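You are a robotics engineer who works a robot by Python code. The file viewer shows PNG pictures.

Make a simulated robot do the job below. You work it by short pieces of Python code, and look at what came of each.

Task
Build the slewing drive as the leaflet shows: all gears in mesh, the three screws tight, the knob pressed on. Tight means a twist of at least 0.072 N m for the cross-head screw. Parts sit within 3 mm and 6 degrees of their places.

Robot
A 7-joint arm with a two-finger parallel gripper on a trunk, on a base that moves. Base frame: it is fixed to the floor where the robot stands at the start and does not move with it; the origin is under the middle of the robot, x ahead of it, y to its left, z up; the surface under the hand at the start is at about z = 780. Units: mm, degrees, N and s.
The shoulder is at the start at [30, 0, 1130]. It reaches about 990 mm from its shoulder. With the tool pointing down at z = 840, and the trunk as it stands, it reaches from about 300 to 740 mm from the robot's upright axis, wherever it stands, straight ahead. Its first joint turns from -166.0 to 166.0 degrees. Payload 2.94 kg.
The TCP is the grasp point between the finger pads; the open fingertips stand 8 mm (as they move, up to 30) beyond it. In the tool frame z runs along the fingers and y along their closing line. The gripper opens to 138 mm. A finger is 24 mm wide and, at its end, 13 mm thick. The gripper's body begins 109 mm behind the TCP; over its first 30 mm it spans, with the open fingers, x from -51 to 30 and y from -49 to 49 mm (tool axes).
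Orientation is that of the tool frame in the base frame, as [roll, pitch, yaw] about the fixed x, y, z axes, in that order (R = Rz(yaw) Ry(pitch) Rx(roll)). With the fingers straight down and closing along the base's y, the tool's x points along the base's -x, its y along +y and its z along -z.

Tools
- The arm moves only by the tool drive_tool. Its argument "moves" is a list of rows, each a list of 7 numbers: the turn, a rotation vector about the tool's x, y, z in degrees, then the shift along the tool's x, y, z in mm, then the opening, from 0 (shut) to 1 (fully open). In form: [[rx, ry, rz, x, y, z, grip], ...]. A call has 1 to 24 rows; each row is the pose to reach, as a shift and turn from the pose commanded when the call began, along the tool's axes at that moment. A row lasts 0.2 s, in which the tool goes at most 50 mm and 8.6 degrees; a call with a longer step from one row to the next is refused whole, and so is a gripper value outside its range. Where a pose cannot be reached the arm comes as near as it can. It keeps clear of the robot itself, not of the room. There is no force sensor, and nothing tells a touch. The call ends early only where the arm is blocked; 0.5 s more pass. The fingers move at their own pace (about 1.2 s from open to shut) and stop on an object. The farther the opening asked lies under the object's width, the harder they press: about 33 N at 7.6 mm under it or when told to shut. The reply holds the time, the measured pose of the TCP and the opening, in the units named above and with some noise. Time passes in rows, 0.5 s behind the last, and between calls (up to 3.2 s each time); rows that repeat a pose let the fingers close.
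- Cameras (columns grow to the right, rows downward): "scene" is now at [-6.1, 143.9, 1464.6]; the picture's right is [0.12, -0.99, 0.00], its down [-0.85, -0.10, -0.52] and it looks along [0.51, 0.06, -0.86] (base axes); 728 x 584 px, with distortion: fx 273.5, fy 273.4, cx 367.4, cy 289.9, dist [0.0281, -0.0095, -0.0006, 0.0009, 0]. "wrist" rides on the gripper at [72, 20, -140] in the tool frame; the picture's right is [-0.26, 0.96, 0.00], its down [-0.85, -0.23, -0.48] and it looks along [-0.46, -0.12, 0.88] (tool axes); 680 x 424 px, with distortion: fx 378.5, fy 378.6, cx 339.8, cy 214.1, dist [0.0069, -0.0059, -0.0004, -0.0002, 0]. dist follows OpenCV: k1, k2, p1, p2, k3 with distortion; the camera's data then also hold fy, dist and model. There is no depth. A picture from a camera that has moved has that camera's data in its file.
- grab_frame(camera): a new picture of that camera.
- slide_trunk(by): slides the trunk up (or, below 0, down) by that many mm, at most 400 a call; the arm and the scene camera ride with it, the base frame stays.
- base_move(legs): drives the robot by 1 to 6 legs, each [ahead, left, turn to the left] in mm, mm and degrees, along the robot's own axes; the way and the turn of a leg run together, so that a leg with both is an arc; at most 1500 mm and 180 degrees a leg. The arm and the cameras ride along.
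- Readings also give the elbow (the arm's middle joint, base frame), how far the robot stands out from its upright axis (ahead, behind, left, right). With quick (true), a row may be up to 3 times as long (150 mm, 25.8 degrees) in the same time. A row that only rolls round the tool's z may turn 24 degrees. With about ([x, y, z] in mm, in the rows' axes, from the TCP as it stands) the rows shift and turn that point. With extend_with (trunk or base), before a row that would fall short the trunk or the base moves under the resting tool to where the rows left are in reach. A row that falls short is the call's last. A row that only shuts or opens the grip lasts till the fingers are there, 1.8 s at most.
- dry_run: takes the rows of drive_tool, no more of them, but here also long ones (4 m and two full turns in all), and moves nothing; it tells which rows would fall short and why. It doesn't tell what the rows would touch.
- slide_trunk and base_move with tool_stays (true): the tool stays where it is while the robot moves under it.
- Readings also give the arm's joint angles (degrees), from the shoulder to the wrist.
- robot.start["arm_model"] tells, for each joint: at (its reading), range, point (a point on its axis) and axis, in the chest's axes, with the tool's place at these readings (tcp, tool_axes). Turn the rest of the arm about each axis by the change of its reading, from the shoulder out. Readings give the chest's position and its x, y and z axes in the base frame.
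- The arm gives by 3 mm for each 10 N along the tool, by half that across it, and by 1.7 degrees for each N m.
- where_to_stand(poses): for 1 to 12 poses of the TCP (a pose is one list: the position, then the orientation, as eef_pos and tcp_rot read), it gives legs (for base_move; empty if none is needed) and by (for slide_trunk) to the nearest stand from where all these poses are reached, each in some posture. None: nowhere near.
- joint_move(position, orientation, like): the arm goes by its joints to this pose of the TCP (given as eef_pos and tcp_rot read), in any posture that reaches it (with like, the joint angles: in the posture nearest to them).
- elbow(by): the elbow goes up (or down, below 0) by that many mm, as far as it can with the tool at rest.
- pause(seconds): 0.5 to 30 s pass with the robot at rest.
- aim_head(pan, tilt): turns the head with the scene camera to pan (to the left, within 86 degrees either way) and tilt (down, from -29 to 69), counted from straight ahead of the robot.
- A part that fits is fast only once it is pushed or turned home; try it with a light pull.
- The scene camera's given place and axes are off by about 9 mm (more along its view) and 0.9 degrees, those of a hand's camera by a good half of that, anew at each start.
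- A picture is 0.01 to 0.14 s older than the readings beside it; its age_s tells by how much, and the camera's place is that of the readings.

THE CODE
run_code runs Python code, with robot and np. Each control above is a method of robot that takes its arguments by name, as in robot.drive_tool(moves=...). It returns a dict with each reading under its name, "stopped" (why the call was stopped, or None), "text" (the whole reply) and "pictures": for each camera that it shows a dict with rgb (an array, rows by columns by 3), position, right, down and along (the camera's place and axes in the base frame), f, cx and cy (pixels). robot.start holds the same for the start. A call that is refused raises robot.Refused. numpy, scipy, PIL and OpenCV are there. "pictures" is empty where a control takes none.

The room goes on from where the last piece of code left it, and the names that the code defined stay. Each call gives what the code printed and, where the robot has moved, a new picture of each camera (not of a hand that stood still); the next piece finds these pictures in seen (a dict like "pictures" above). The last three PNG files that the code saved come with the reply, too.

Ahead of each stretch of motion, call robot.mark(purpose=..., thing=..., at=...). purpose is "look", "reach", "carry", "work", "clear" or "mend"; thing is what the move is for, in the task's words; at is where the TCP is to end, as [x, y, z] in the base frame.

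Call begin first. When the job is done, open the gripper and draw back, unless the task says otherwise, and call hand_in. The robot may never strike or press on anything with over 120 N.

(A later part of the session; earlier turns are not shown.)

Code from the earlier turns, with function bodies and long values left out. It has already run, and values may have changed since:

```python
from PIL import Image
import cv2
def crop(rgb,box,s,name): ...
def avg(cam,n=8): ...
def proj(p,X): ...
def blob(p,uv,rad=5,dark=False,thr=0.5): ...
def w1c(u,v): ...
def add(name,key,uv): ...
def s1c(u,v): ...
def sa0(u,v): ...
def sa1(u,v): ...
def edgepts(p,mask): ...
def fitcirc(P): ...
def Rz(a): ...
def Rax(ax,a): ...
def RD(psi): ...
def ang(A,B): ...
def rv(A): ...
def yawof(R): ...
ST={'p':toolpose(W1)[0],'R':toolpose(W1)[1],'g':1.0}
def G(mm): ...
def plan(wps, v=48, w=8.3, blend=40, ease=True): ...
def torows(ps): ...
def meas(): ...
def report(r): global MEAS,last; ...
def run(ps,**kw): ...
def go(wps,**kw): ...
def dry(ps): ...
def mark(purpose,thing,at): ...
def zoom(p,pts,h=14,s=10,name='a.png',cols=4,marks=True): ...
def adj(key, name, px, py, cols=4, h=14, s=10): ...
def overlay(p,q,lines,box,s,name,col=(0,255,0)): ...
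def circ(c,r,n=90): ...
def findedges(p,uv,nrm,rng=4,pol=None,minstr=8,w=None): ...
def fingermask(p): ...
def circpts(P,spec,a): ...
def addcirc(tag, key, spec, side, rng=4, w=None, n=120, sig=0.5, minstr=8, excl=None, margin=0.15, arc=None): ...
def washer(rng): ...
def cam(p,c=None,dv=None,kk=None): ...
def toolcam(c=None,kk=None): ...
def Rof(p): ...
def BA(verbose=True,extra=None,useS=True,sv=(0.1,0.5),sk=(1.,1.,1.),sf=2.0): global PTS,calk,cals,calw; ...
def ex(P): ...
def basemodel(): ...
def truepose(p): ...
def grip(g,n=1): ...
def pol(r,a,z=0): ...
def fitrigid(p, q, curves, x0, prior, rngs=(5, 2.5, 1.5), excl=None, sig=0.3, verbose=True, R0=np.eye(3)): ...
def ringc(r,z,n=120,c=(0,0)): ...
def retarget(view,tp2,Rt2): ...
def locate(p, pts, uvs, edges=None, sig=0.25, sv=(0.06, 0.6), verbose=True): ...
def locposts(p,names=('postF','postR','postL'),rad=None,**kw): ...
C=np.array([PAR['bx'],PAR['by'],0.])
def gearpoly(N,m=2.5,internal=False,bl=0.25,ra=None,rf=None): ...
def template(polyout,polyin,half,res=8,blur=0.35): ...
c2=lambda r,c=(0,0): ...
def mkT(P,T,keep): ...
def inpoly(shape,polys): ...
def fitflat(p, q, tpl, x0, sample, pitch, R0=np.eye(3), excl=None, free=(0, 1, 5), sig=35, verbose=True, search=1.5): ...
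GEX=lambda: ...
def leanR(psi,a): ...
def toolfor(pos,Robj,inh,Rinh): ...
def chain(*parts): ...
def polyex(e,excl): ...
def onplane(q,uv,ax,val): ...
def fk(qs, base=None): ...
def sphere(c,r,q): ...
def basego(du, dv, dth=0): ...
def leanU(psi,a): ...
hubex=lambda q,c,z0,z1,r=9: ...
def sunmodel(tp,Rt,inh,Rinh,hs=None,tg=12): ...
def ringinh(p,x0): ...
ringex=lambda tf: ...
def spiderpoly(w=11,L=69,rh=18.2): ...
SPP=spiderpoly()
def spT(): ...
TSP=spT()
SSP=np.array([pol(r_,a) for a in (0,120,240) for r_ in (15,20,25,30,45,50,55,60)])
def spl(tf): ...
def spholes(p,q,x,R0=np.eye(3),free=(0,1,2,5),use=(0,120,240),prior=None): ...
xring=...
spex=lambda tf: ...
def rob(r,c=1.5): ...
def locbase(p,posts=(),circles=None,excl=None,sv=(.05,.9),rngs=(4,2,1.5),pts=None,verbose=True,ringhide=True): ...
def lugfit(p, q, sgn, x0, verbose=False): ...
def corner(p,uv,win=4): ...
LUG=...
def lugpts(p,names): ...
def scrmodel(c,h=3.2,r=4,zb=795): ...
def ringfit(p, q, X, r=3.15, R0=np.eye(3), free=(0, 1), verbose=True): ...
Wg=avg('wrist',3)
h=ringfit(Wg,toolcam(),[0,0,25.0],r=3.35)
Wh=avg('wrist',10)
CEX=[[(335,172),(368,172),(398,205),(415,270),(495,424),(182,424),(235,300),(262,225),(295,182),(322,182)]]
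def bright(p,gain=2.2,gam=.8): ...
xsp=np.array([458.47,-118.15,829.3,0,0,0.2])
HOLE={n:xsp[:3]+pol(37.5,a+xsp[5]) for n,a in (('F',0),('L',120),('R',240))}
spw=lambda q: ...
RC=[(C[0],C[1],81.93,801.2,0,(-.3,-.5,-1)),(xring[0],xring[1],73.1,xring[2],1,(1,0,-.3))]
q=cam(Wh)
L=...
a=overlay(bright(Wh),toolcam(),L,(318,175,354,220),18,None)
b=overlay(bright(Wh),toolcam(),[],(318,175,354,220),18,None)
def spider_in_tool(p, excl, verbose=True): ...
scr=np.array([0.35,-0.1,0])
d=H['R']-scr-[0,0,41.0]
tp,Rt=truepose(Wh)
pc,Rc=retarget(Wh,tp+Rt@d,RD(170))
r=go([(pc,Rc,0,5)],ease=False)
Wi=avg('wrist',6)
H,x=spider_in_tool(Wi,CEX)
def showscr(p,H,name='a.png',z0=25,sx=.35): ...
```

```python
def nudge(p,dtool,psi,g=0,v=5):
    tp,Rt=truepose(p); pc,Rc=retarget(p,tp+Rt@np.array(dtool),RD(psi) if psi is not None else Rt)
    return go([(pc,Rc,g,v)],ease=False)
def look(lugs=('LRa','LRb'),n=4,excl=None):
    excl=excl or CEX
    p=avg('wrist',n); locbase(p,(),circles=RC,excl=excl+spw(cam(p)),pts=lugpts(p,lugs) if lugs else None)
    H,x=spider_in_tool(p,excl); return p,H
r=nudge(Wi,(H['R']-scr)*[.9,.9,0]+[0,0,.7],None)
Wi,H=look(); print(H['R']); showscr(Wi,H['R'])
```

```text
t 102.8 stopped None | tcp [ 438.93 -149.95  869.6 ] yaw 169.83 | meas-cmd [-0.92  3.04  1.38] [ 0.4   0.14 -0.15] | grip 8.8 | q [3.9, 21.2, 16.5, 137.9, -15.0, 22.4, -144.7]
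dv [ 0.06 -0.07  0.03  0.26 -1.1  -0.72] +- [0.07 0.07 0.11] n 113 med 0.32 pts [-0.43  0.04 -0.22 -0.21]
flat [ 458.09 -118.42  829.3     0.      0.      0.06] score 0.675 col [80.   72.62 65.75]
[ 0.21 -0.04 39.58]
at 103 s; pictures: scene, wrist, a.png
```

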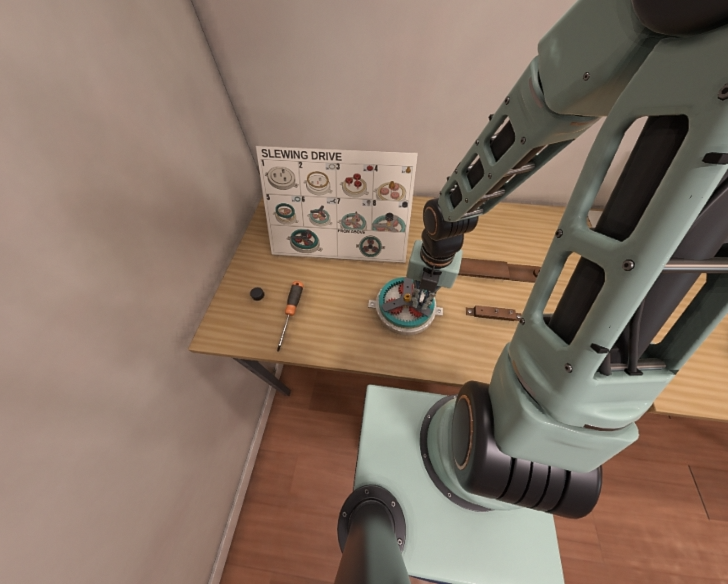

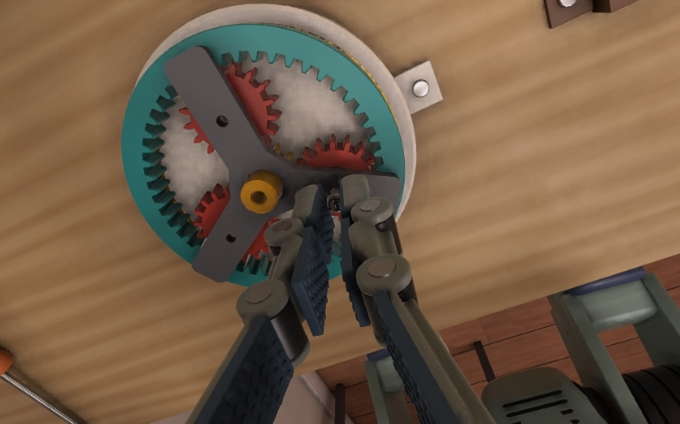

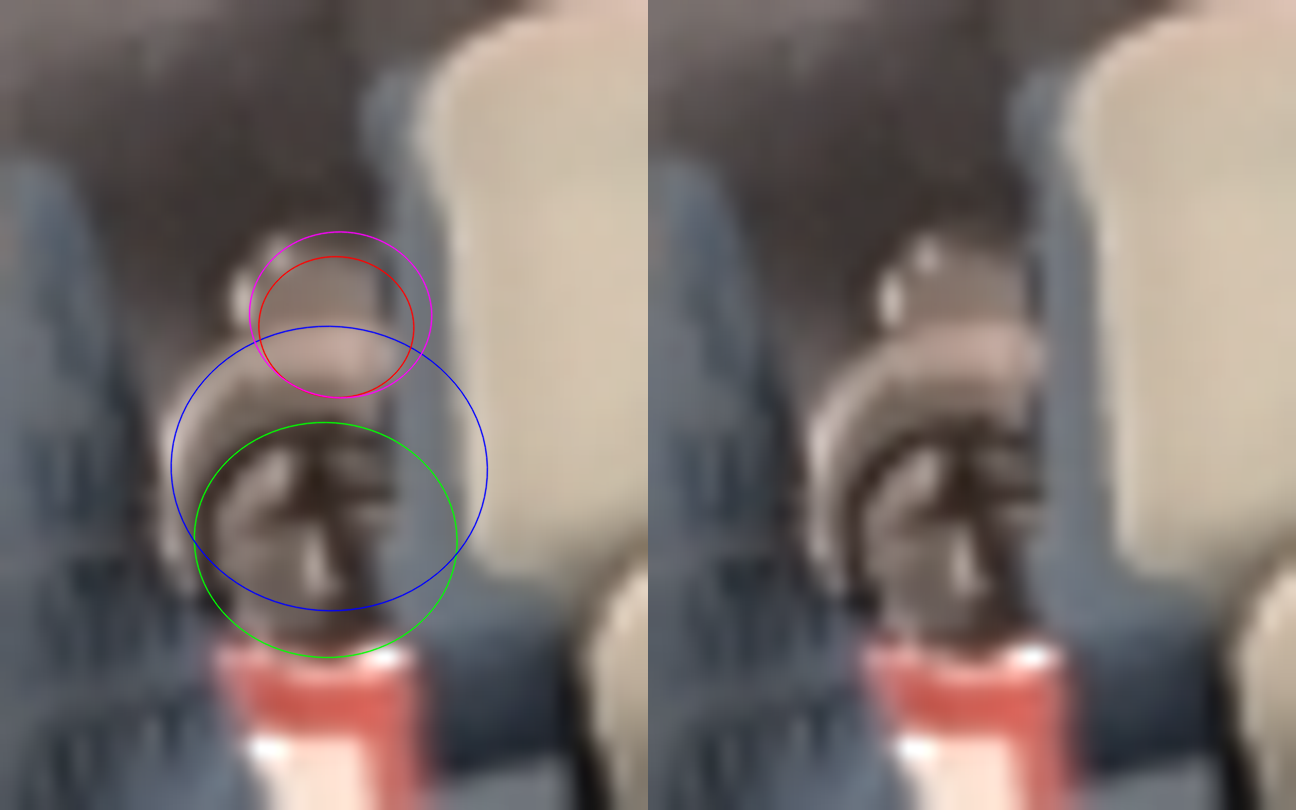

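```python
z_before=(truepose(Wi)[0][2],ST['p'][2])
r=go([(ST['p']+[0,0,-7.5],ST['R'],0,2.5)],ease=False)
Wi,H=look(); print(H['R'],'true z',truepose(Wi)[0][2],'dev',(truepose(Wi)[0][2]-ST['p'][2])-(z_before[0]-z_before[1])); showscr(Wi,H['R'])
```

```text
t 103.7 stopped None | tcp [ 439.42 -149.29  862.45] yaw 169.88 | meas-cmd [-0.43  3.69  1.72] [ 0.4   0.17 -0.1 ] | grip 8.8 | q [3.1, 22.3, 15.7, 137.9, -15.9, 21.2, -143.8]
dv [ 0.07 -0.06  0.02 -0.27 -1.55 -0.15] +- [0.07 0.07 0.1 ] n 101 med 0.30 pts [-0.37  0.13 -0.17 -0.2 ]
flat [ 458.13 -118.41  829.3     0.      0.      0.1 ] score 0.653 col [80.75 73.88 66.12]
[ 0.37  0.13 33.  ] true z 862.2997274816461 dev 0.9191978038966226
at 104 s; pictures: scene, wrist, a.png
```

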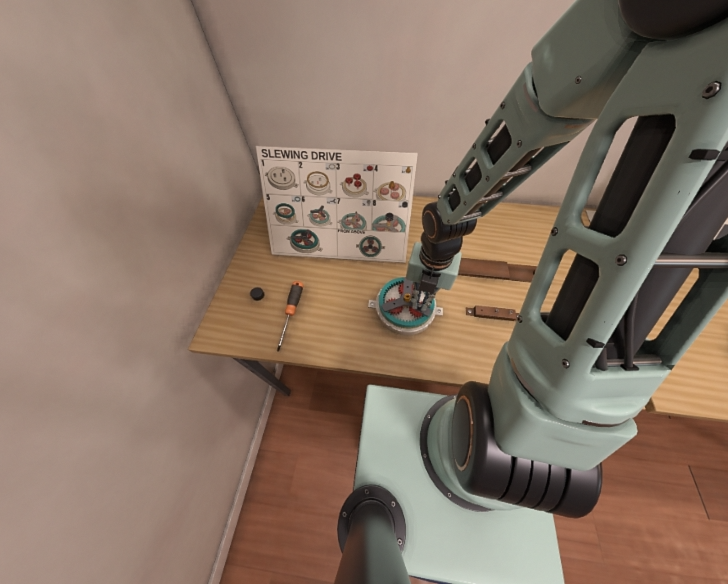

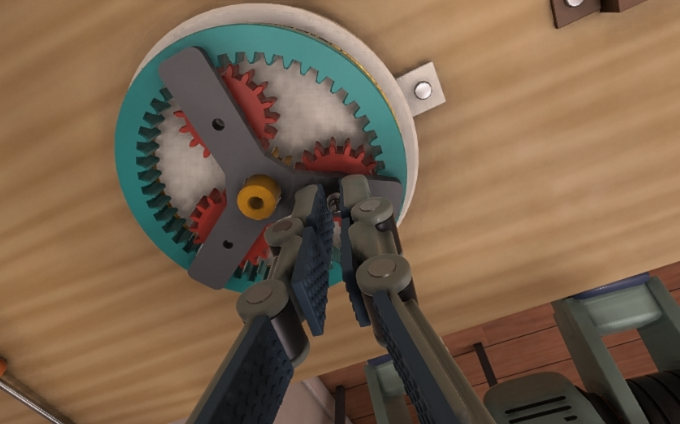

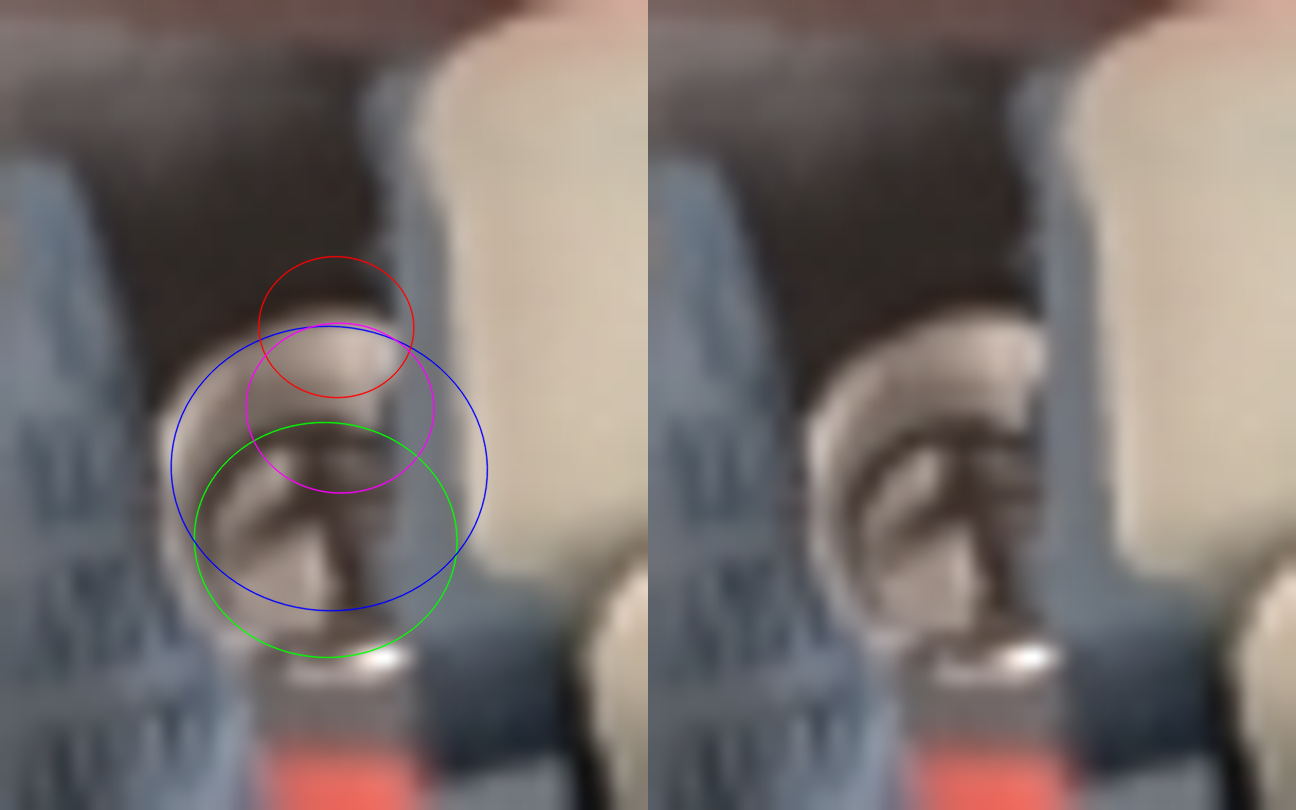

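```python
def rollrows(deg,dz=0,g=None,step=23.5,shift=(0,0,0)):
    n=int(np.ceil(abs(deg)/step+0.9)); st=np.ones(n)
    if n>2: st[0]=.6; st[-1]=.5
    f=np.cumsum(st)/st.sum(); p0,R0=ST['p'].copy(),ST['R'].copy(); g=ST['g'] if g is None else g
    return [(p0+R0@(np.array([0,0,dz])+shift)*a,R0@Rz(deg*a),g) for a in f]
mark('work','screw 1',truepose(Wi)[0])
ps=rollrows(308,1.0); print(len(ps))
try: r=run(ps)
except robot.Refused as e:
    print('refused',e); r=run(ps,quick=True)
Wk=avg('wrist',4); print(r['text'])
```

```text
15
t 107.1 stopped None | tcp [ 438.82 -151.09  862.01] yaw -138.18 | meas-cmd [-1.03  1.9   2.29] [ 0.07 -0.05 -0.16] | grip 8.8 | q [-63.9, 37.9, -59.3, 137.9, 60.6, 37.1, 94.1]
t: 107.1
eef_pos: [457.8, 72.0, 862.3]
tcp_rot: [179.8, 0.2, 69.8]
grip_width: 8.8
joint angles: [-63.9, 37.9, -59.3, 137.9, 60.6, 37.1, 94.1]
elbow: [235.6, 107.5, 1402.6]
joints allow a turn about the tool's z of: [90.0, -360.0]
trunk travel left (down, up): [-350.0, 104.0]
robot x, y, heading: [186.0, -145.2, 27.7]
stands out: [432.0, 283.0, 283.0, 283.0]
chest position: [183.9, -142.0, 1129.4]
chest axes: [[0.885, 0.4655, 0.0], [-0.4655, 0.885, 0.0], [0.0, 0.0, 1.0]]
head pan, tilt: [6.9, 58.9]
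at 107 s; pictures: scene, wrist
```

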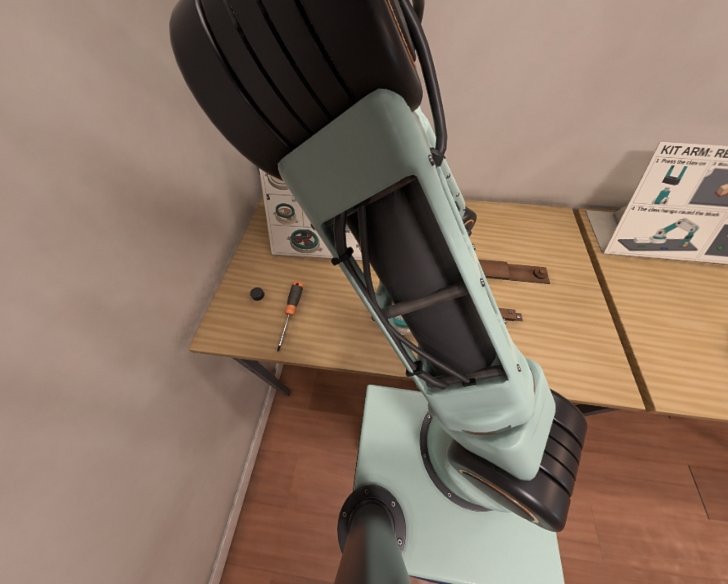

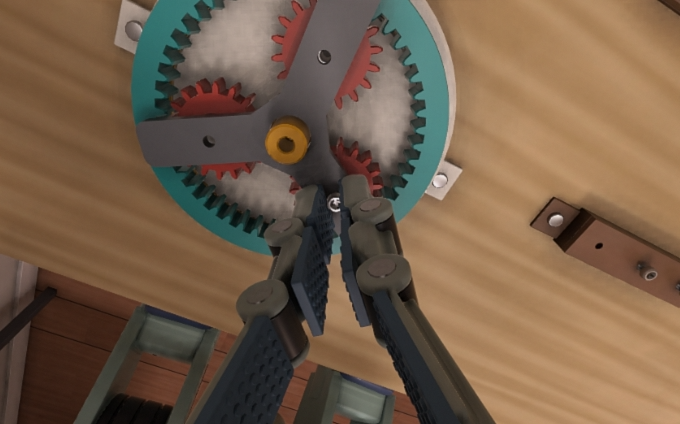

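```python
Wk,H=look(('LRa','LRb','LLb')); print(H['R'],'true',truepose(Wk)[0],'cmd',ST['p']); showscr(Wk,H['R'])
overlay(Wk,cam(Wk),[circ(xring[:3],73.1),circ((*C[:2],801.2),81.93)]+[circ(h_,2.6) for h_ in HOLE.values()]+[np.array([v]) for v in LUG.values()],(100,0,480,280),3.4,'b.png');
```

```text
Traceback (most recent call last):
  File "code76", line 2, in <module>
    Wk,H=look(('LRa','LRb','LLb')); print(H['R'],'true',truepose(Wk)[0],'cmd',ST['p']); showscr(Wk,H['R'])
         ~~~~^^^^^^^^^^^^^^^^^^^^^
  File "code73", line 7, in look
    p=avg('wrist',n); locbase(p,(),circles=RC,excl=excl+spw(cam(p)),pts=lugpts(p,lugs) if lugs else None)
                                                                        ~~~~~~^^^^^^^^
  File "code65", line 10, in lugpts
    q=cam(p,dv=np.zeros(6)); return [(LUG[n],corner(p,corner(p,proj(q,LUG[n]),6))) for n in names]
                                                      ~~~~~~^^^^^^^^^^^^^^^^^^^^
  File "code64", line 8, in corner
    c=np.array([[uv]],np.float32); cv2.cornerSubPix(g,c,(win,win),(-1,-1),(3,40,0.01)); return c[0,0].astype(float)
                                   ~~~~~~~~~~~~~~~~^^^^^^^^^^^^^^^^^^^^^^^^^^^^^^^^^^^
cv2.error: OpenCV(4.12.0) /io/opencv/modules/imgproc/src/cornersubpix.cpp:99: error: (-215:Assertion failed) Rect(0, 0, src.cols, src.rows).contains(cT) in function 'cornerSubPix'
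at 107 s; pictures: none, as the robot has not moved
```

```python
def lugpts(p,names=None,excl=None):
    q=cam(p,dv=np.zeros(6)); out=[]
    hide=[cv2.convexHull(np.round(proj(q,np.vstack([circ(xring[:3],76.5),circ((*C[:2],802),85)]))).astype(np.int32))[:,0].tolist()]
    for n in (names or LUG):
        if (LUG[n]-q['position'])@q['along']<30: continue
        uv=proj(q,LUG[n])
        if not(9<uv[0]<671 and 9<uv[1]<415): continue
        if not all(cv2.pointPolygonTest(np.array(P,np.float32),(float(uv[0]),float(uv[1])),True)<-4 for P in hide+(excl or [])): continue
        c=corner(p,corner(p,uv,6))
        if np.linalg.norm(c-uv)<5: out.append((LUG[n],c))
    return out
def look(n=4,excl=None,p=None):
    excl=excl or CEX
    if p is None: p=avg('wrist',n)
    locbase(p,(),circles=RC,excl=excl+spw(cam(p)),pts=lugpts(p,None,excl))
    H,x=spider_in_tool(p,excl); p['sp']=x; return p,H
Wk,H=look(p=Wk); print(H['R'],'true',truepose(Wk)[0],'cmd',ST['p']); showscr(Wk,H['R'])
overlay(Wk,cam(Wk),[circ(xring[:3],73.1),circ((*C[:2],801.2),81.93)]+[circ(h_,2.6) for h_ in HOLE.values()]+[np.array([v]) for v in LUG.values()],(100,0,480,280),3.4,'b.png');
```

```text
dv [ 0.03 -0.   -0.01 -0.21 -1.1  -0.28] +- [0.09 0.07 0.08] n 74 med 0.17 pts [-0.47 -0.65 -0.51 -0.67 -0.64 -0.72]
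flat [ 457.46 -118.63  829.3     0.      0.      0.38] score 0.521 col [81.25 74.75 74.75]
[ 0.89 -0.61 32.42] true [ 438.61 -152.19  861.73] cmd [ 439.85 -152.99  859.72]
at 107 s; pictures: a.png, b.png
```

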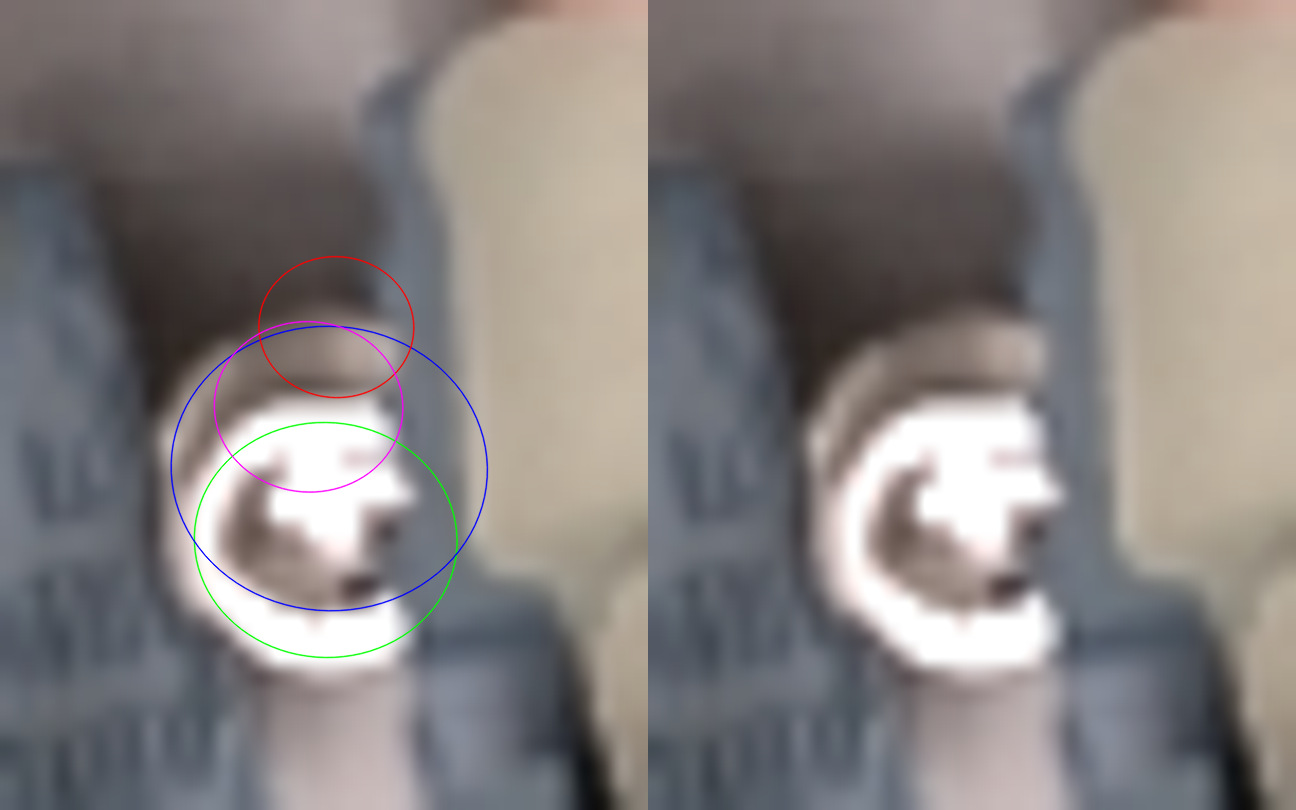

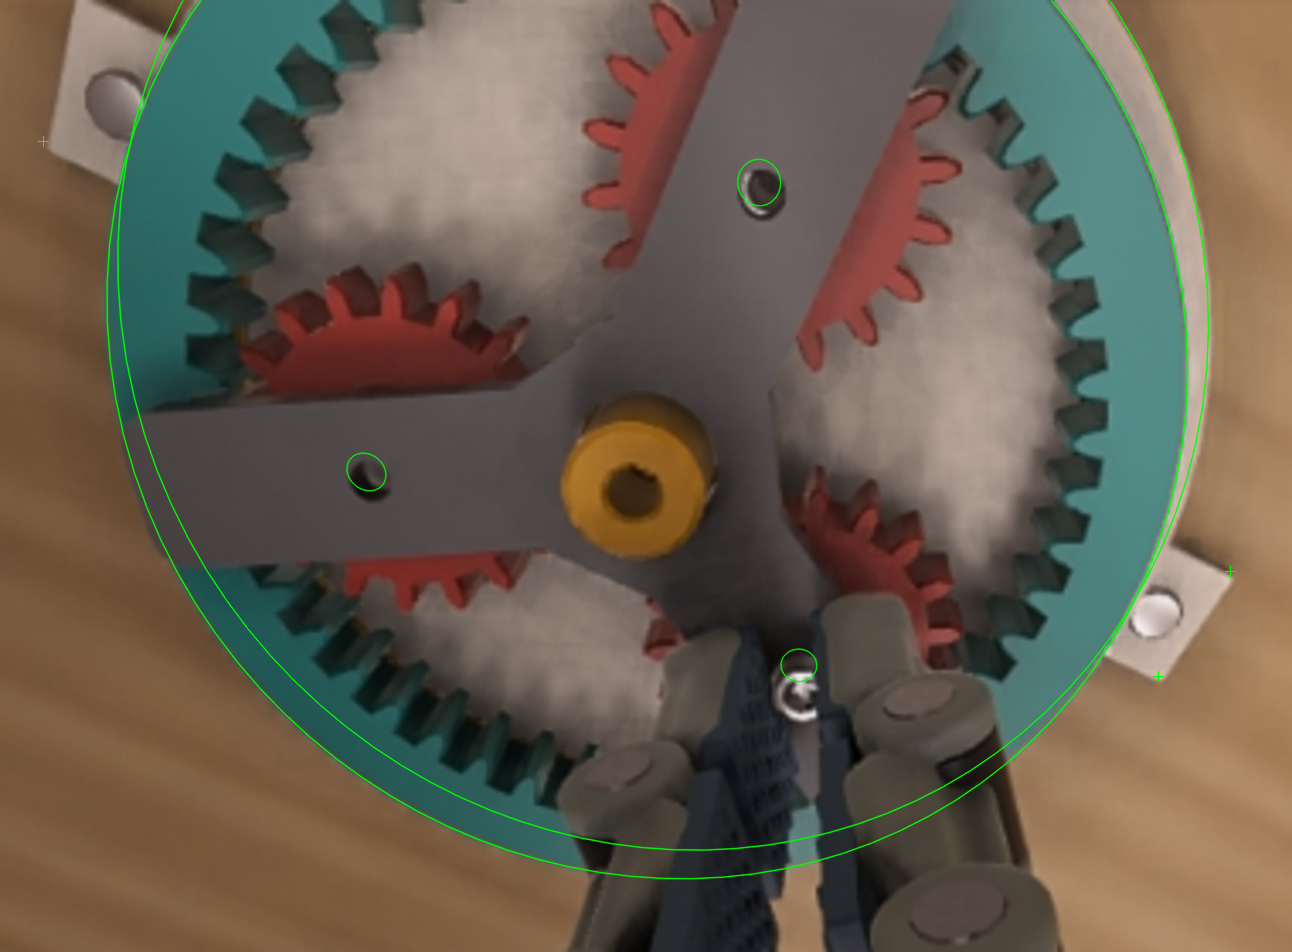

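```python
def look(n=4,excl=None,p=None,verbose=True):
    excl=excl or CEX
    if p is None: p=avg('wrist',n)
    locbase(p,(),circles=RC[:1],excl=excl+spw(cam(p)),pts=lugpts(p,None,excl),verbose=verbose)
    H,x=spider_in_tool(p,excl,verbose); p['sp']=x; return p,H
for p in (Wh,Wi,Wk):
    _,H=look(p=p); print('   hole R',H['R'],'true',truepose(p)[0])
overlay(Wk,cam(Wk),[circ(xring[:3],73.1),circ((*C[:2],801.2),81.93)]+[circ(h_,2.6) for h_ in HOLE.values()]+[np.array([v]) for v in LUG.values()],(100,0,480,280),3.4,'b.png');
```

```text
dv [ 0.   -0.01 -0.02  1.81 -0.69 -0.15] +- [0.09 0.09 0.23] n 56 med 0.07 pts [-0.26  0.38 -0.08  0.01]
flat [ 458.42 -118.42  829.3     0.      0.     -0.15] score 0.550 col [69.1 63.4 62.4]
   hole R [-1.1   1.17 53.89] true [ 440.97 -150.07  883.19]
dv [ 0.    0.   -0.03  0.22 -1.27  0.55] +- [0.08 0.08 0.22] n 51 med 0.11 pts [-0.26  0.25  0.04  0.11]
flat [ 458.47 -117.96  829.3     0.      0.      0.05] score 0.663 col [79.88 72.75 65.88]
   hole R [ 0.19 -0.06 33.7 ] true [ 439.64 -150.57  863.  ]
dv [ 0.   -0.   -0.01  0.57 -0.03 -0.37] +- [0.1  0.12 0.16] n 15 med 0.10 pts [-0.03  0.01 -0.16 -0.    0.02  0.02]
flat [ 458.28 -117.54  829.3     0.      0.      0.42] score 0.520 col [81.25 74.25 74.25]
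   hole R [ 0.96 -0.58 32.34] true [ 439.39 -151.12  861.64]
at 107 s; pictures: b.png
```

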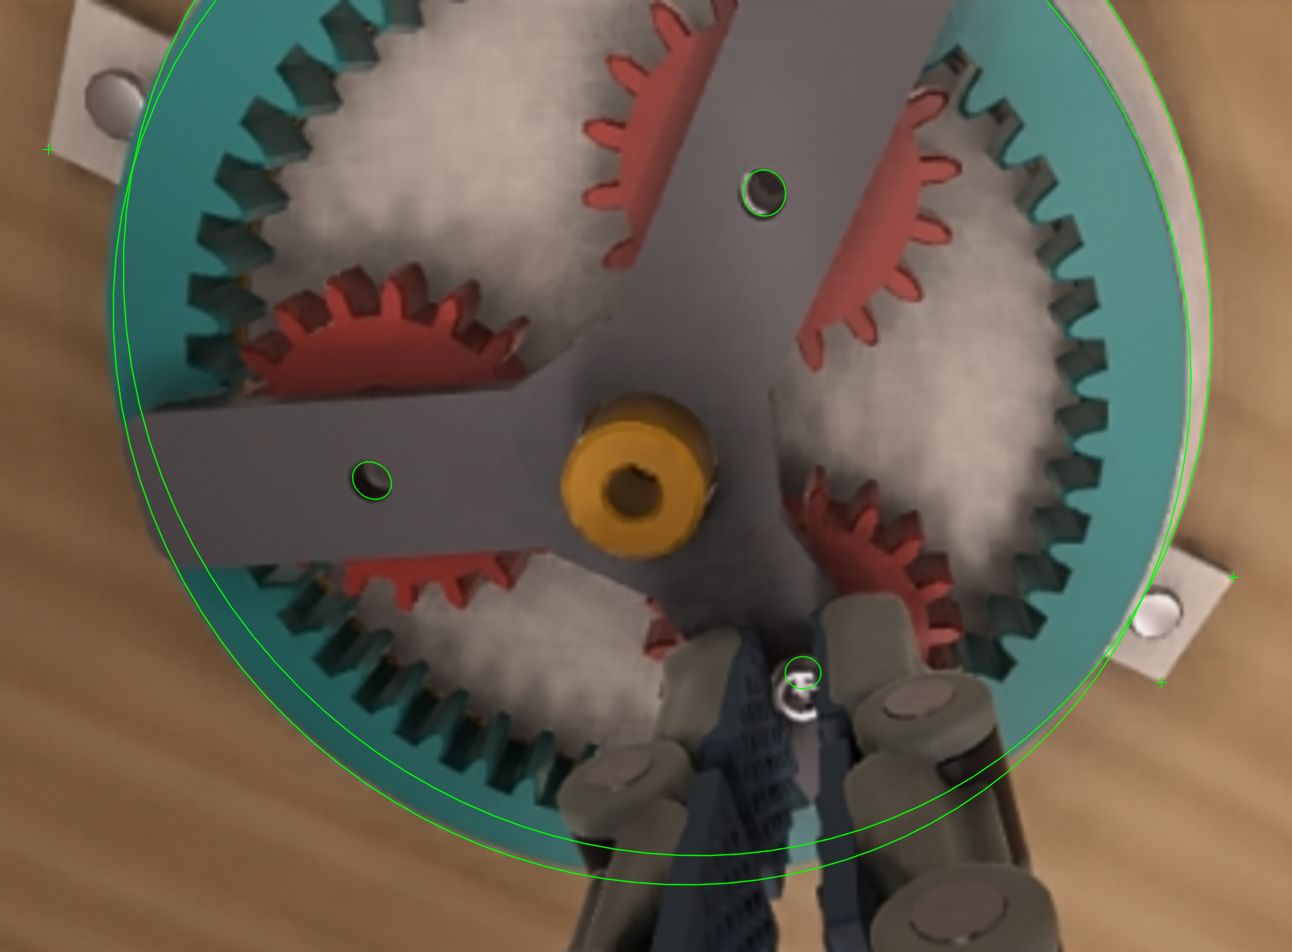

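```python
def headworld(p,z):
    return ringfit(p,cam(p),[*PTS['postR'][:2],z],r=3.35)
ps=chain(('hold',1,G(15)))
S=dict(ST); ST['g']=G(15); ps+=rollrows(-330,-0.5); ST.update(S)
r=run(ps)
Wk,H=look(); tp,Rt=truepose(Wk); print('   hole R',H['R'],'model',Rt.T@(HOLE['R']-tp),'true',tp,'yaw',yawof(Rt))
showscr(Wk,Rt.T@(HOLE['R']-tp))
```

```text
t 111.3 stopped None | tcp [ 438.89 -150.14  861.73] yaw -167.99 | meas-cmd [-0.96  2.85  1.51] [0.37 0.2  0.03] | grip 14.8 | q [8.6, 23.2, 21.7, 137.8, -22.4, 22.2, -159.8]
dv [ 0.01  0.   -0.01  0.57 -0.22  0.09] +- [0.1  0.09 0.22] n 28 med 0.07 pts [-0.07  0.19 -0.22 -0.06]
flat [ 458.1  -118.89  829.3     0.      0.     -0.82] score 0.465 col [65.75 60.   59.75]
   hole R [-0.63  0.68 32.52] model [ 0.38  0.49 32.52] true [ 439.46 -150.36  861.82] yaw -168.00422667832171
at 111 s; pictures: scene, wrist, a.png
```

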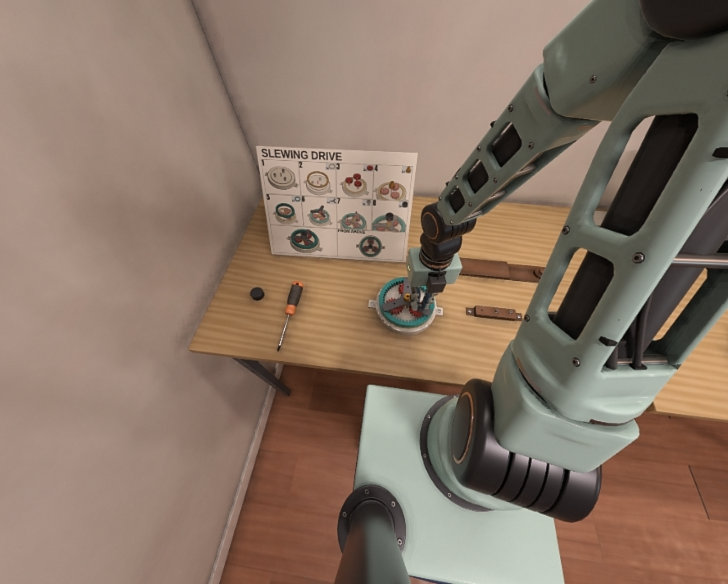

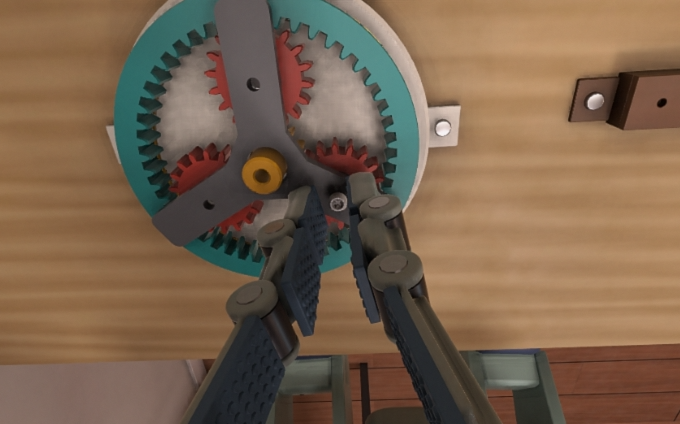

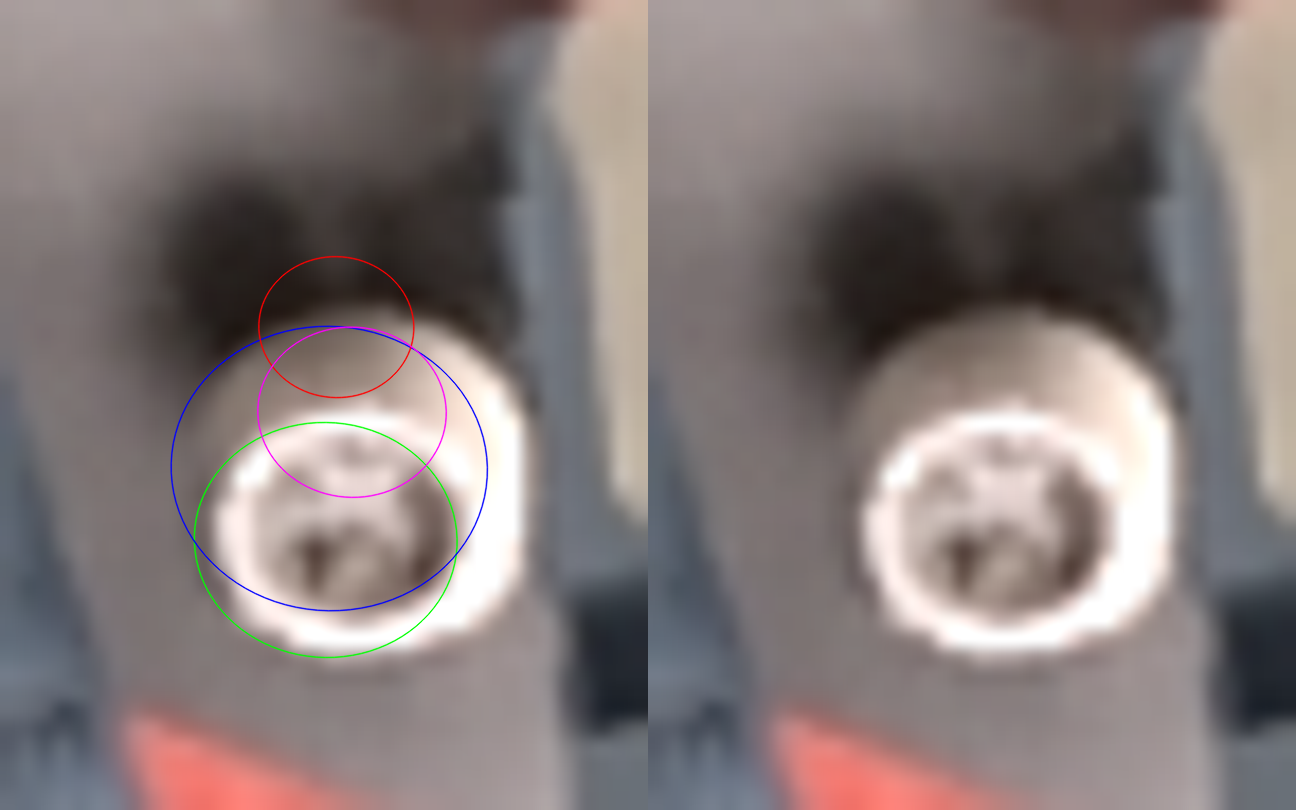

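```python
def headz(p,post,z0):
    q=cam(p); X=ringfit(p,q,[*PTS[post][:2],z0],r=3.4,verbose=False); d=X-q['position']; o=q['position']
    t=((PTS[post][:2]-o[:2])@d[:2])/(d[:2]@d[:2]); Y=o+t*d
    tp,Rt=truepose(p); print('head z %.2f'%Y[2],'side',(Y-PTS[post])[:2],'in tool',Rt.T@(Y-tp)); return Y
def headpic(p,c=None,z=None):
    uv=proj(toolcam(),[0,0,26]) if c is None else proj(cam(p),c)
    b=bright(p,1.5,.85); M=np.array([[1/14,0,uv[0]-14],[0,1/14,uv[1]-15]])
    return cv2.warpAffine(b['rgb'],M,(392,392),flags=cv2.INTER_CUBIC|cv2.WARP_INVERSE_MAP)
def stroke(p,post,deg=360,gap=1.7,feed=.8,g=0.0):
    tp,Rt=truepose(p); tgt=np.array([*PTS[post][:2],829.3+30+gap])
    pc,Rc=retarget(p,tgt,RD(yawof(Rt)))
    run(chain(([(pc,Rc,ST['g'])],),('hold',1,None),('hold',1,g)))
    a=avg('wrist',3)
    run(rollrows(deg,feed))
    b=avg('wrist',3); return a,b
Y=headz(Wk,'postR',837)
a,b=stroke(Wk,'postR',gap=2.2)
look(p=a); look(p=b); print(truepose(a)[0],yawof(truepose(a)[1]),truepose(b)[0],yawof(truepose(b)[1]))
Image.fromarray(np.hstack([headpic(Wk),headpic(a),headpic(b)])).save('a.png')
```

```text
head z 836.99 side [-0.03 -0.25] in tool [ 0.45  0.97 24.83]
t 112.7 stopped None | tcp [ 440.52 -150.75  862.09] yaw -168.04 | meas-cmd [0.08 2.79 2.19] [-0.03  0.3  -0.03] | grip 8.9 | q [8.8, 23.5, 22.4, 137.7, -24.4, 22.4, -157.6]
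t 116.5 stopped None | tcp [ 440.23 -149.71  860.63] yaw -168.39 | meas-cmd [-0.21  3.84  1.53] [ 0.23  0.46 -0.38] | grip 8.9 | q [-65.2, 39.5, -61.1, 137.6, 62.0, 39.2, 123.1]
dv [ 0.    0.   -0.01 -0.39  0.06 -0.52] +- [0.09 0.08 0.21] n 29 med 0.07 pts [-0.08  0.11 -0.05 -0.05]
flat [ 458.18 -118.81  829.3     0.      0.     -0.82] score 0.476 col [71.67 60.33 59.67]
dv [-0.   -0.01  0.04  0.   -1.03  0.05] +- [0.1  0.08 0.22] n 29 med 0.14 pts [ 0.01 -0.27  0.1  -0.29]
flat [ 458.62 -118.21  829.3     0.      0.     -0.46] score 0.577 col [77.   70.67 71.33]
[ 440.13 -150.7   861.58] -168.05095435628016 [ 440.23 -150.75  860.67] -168.34729701090671
at 116 s; pictures: scene, wrist, a.png
```

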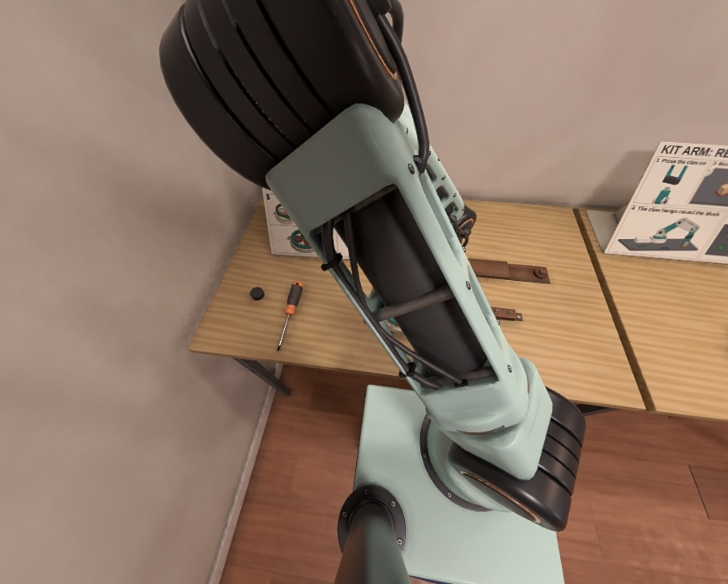

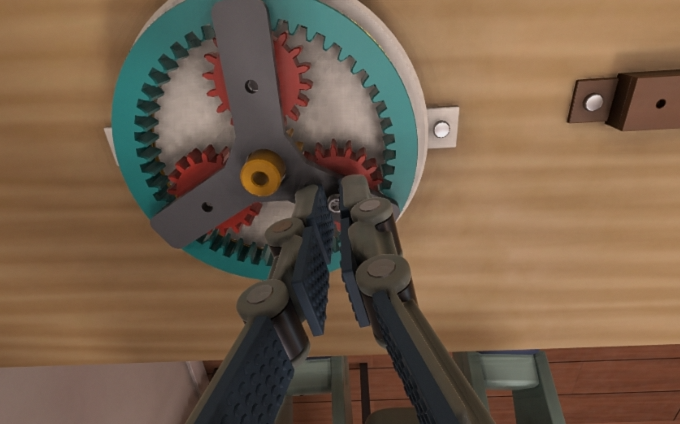

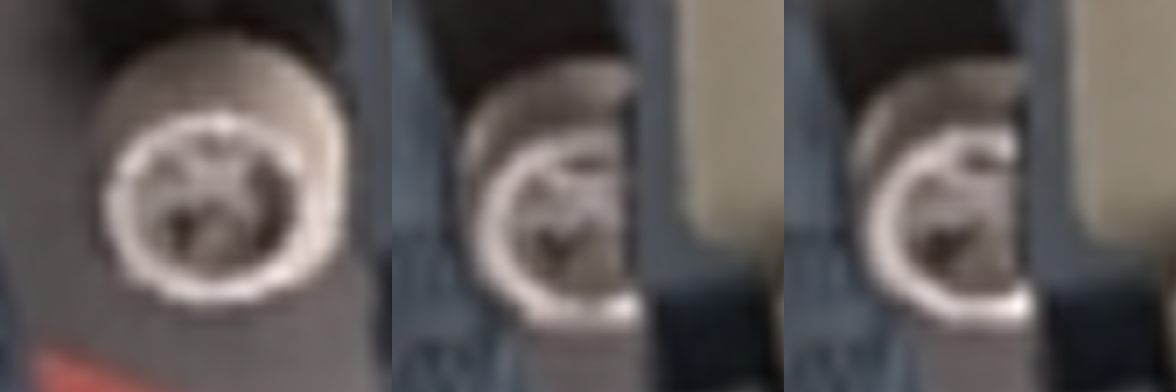

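```python
def back(deg=360,dz=0):
    ps=chain(('hold',1,G(15)))
    S=dict(ST); ST['g']=G(15); ps+=rollrows(-deg,dz); ST.update(S)
    run(ps); p=avg('wrist',4); loc(p); return p
def loc(p,excl=None,verbose=False):
    excl=excl or CEX; locbase(p,(),circles=RC[:1],excl=excl+spw(cam(p)),pts=lugpts(p,None,excl),verbose=verbose); return truepose(p)
T=[]
for i in range(2):
    Wk=back(360,-.5); Y=headz(Wk,'postR',836-i)
    if Y[2]<834.9: break
    a,b=stroke(Wk,'postR',gap=1.7); loc(a); loc(b); print('z',truepose(a)[0][2],truepose(b)[0][2])
    T.append(np.hstack([headpic(Wk),headpic(a),headpic(b)]))
Image.fromarray(np.vstack(T)).save('a.png')
```

```text
t 120.7 stopped None | tcp [ 439.53 -149.89  861.67] yaw -168.01 | meas-cmd [-0.91  3.66  2.07] [0.16 0.2  0.  ] | grip 14.7 | q [10.1, 23.8, 23.7, 137.9, -26.0, 22.2, -156.2]
head z 836.28 side [-0.01 -0.14] in tool [-0.01  0.41 25.33]
t 121.5 stopped None | tcp [ 439.26 -150.67  860.08] yaw -167.87 | meas-cmd [-1.27  3.23  1.09] [0.51 0.24 0.15] | grip 8.6 | q [11.3, 24.0, 24.3, 137.9, -25.6, 21.9, -157.3]
t 125.3 stopped None | tcp [ 439.27 -150.37  859.55] yaw -168.28 | meas-cmd [-1.26  3.54  1.36] [ 0.41  0.07 -0.27] | grip 8.6 | q [-65.0, 40.1, -61.2, 138.1, 64.1, 39.2, 120.9]
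z 860.3033717631008 859.4607243084612
t 129.6 stopped None | tcp [ 440.03 -151.02  860.96] yaw -167.99 | meas-cmd [-0.5   2.89  2.27] [-0.08  0.41  0.03] | grip 14.3 | q [11.4, 24.1, 24.9, 137.7, -26.8, 22.7, -155.7]
head z 835.43 side [-0.   -0.03] in tool [-0.14 -0.35 25.16]
t 130.9 stopped None | tcp [ 439.43 -151.38  860.5 ] yaw -167.99 | meas-cmd [-0.79  2.29  1.39] [0.21 0.09 0.03] | grip 8.8 | q [12.0, 23.8, 25.1, 138.4, -26.6, 21.6, -156.2]
t 135.0 stopped None | tcp [ 438.17 -151.24  859.75] yaw -168.46 | meas-cmd [-2.06  2.43  1.44] [ 0.16  0.36 -0.44] | grip 8.8 | q [-64.2, 39.0, -60.1, 138.1, 62.9, 38.2, 122.1]
z 860.3334401672222 859.8214243696905
at 135 s; pictures: scene, wrist, a.png
```

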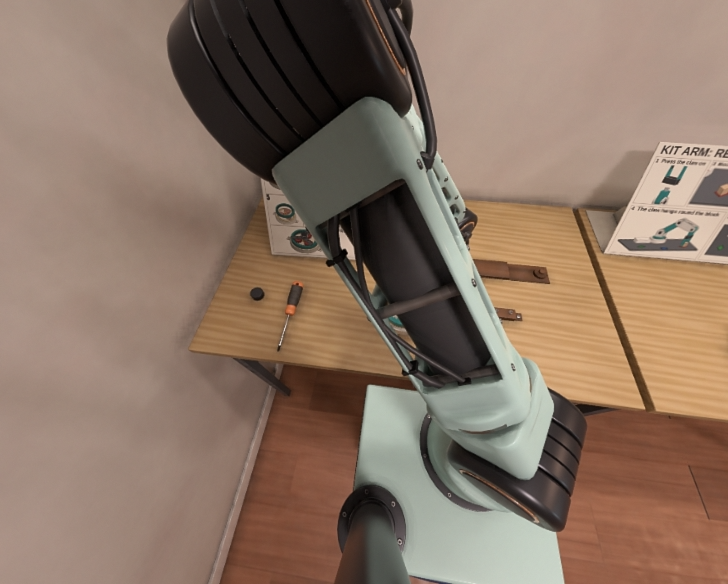

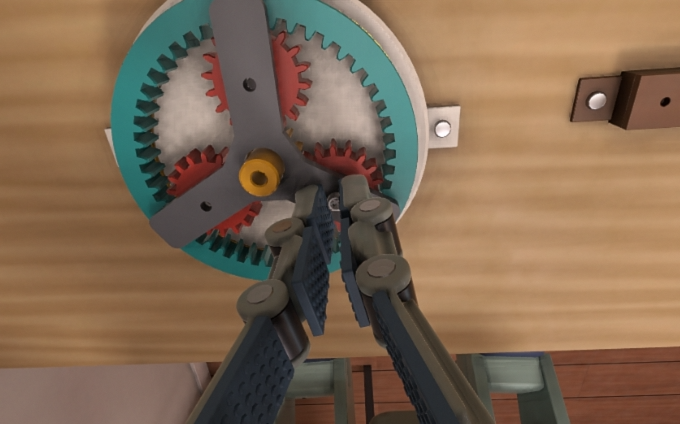

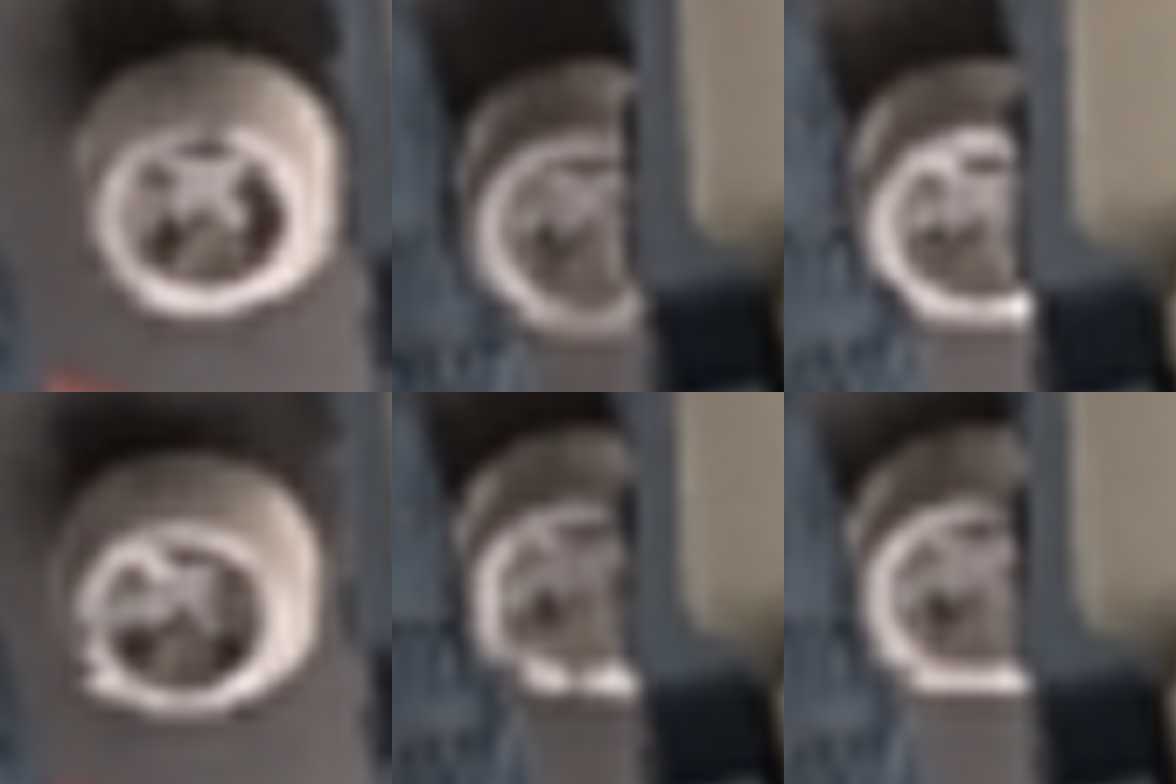

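```python
Wk=back(360,-.5); Y=headz(Wk,'postR',834.7)
a,b=stroke(Wk,'postR',gap=1.9,feed=.6,g=G(4.5)); loc(a); loc(b); print('z',truepose(a)[0][2],truepose(b)[0][2],'yaw',yawof(truepose(a)[1]),yawof(truepose(b)[1]))
r=run(chain(('hold',1,G(15)),('hold',1,None)))
c_=avg('wrist',4); loc(c_); headz(c_,'postR',834.2); print('yaw',yawof(truepose(c_)[1]))
Image.fromarray(np.hstack([headpic(Wk),headpic(a),headpic(b),headpic(c_)])).save('a.png')
overlay(c_,cam(c_),[circ(h_,2.6) for h_ in HOLE.values()]+[np.c_[np.vstack([SPP,SPP[:1]])@Rz(xsp[5])[:2,:2].T+xsp[:2],np.full(len(SPP)+1,829.3)]],(130,0,430,270),4,'b.png');
```

```text
t 139.3 stopped None | tcp [ 440.53 -151.01  861.44] yaw -167.91 | meas-cmd [0.31 2.66 2.63] [0.05 0.28 0.1 ] | grip 14.5 | q [11.9, 23.9, 25.1, 138.1, -26.9, 22.0, -155.8]
head z 834.77 side [-0.01 -0.05] in tool [ 0.1  -0.19 26.2 ]
t 140.5 stopped None | tcp [ 440.85 -150.7   861.6 ] yaw -168.02 | meas-cmd [0.5  2.65 2.55] [0.17 0.13 0.  ] | grip 8.6 | q [11.8, 23.9, 25.1, 138.0, -26.9, 22.0, -155.7]
t 144.3 stopped None | tcp [ 440.36 -151.83  860.13] yaw -168.21 | meas-cmd [0.01 1.52 1.68] [ 0.39  0.06 -0.19] | grip 8.6 | q [-64.3, 38.9, -60.3, 138.1, 62.9, 38.2, 121.8]
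z 860.9522189375731 859.9918052094664 yaw -168.0410907826831 -168.2058655656848
t 145.0 stopped None | tcp [ 440.37 -150.91  860.74] yaw -168.29 | meas-cmd [0.02 2.44 2.3 ] [-0.12 -0.05 -0.27] | grip 14.7 | q [-64.9, 39.1, -60.5, 138.1, 62.6, 38.0, 122.6]
head z 833.95 side [0. 0.] in tool [-0.32 -0.09 26.32]
yaw -168.3182094945979
at 145 s; pictures: scene, wrist, a.png, b.png
```

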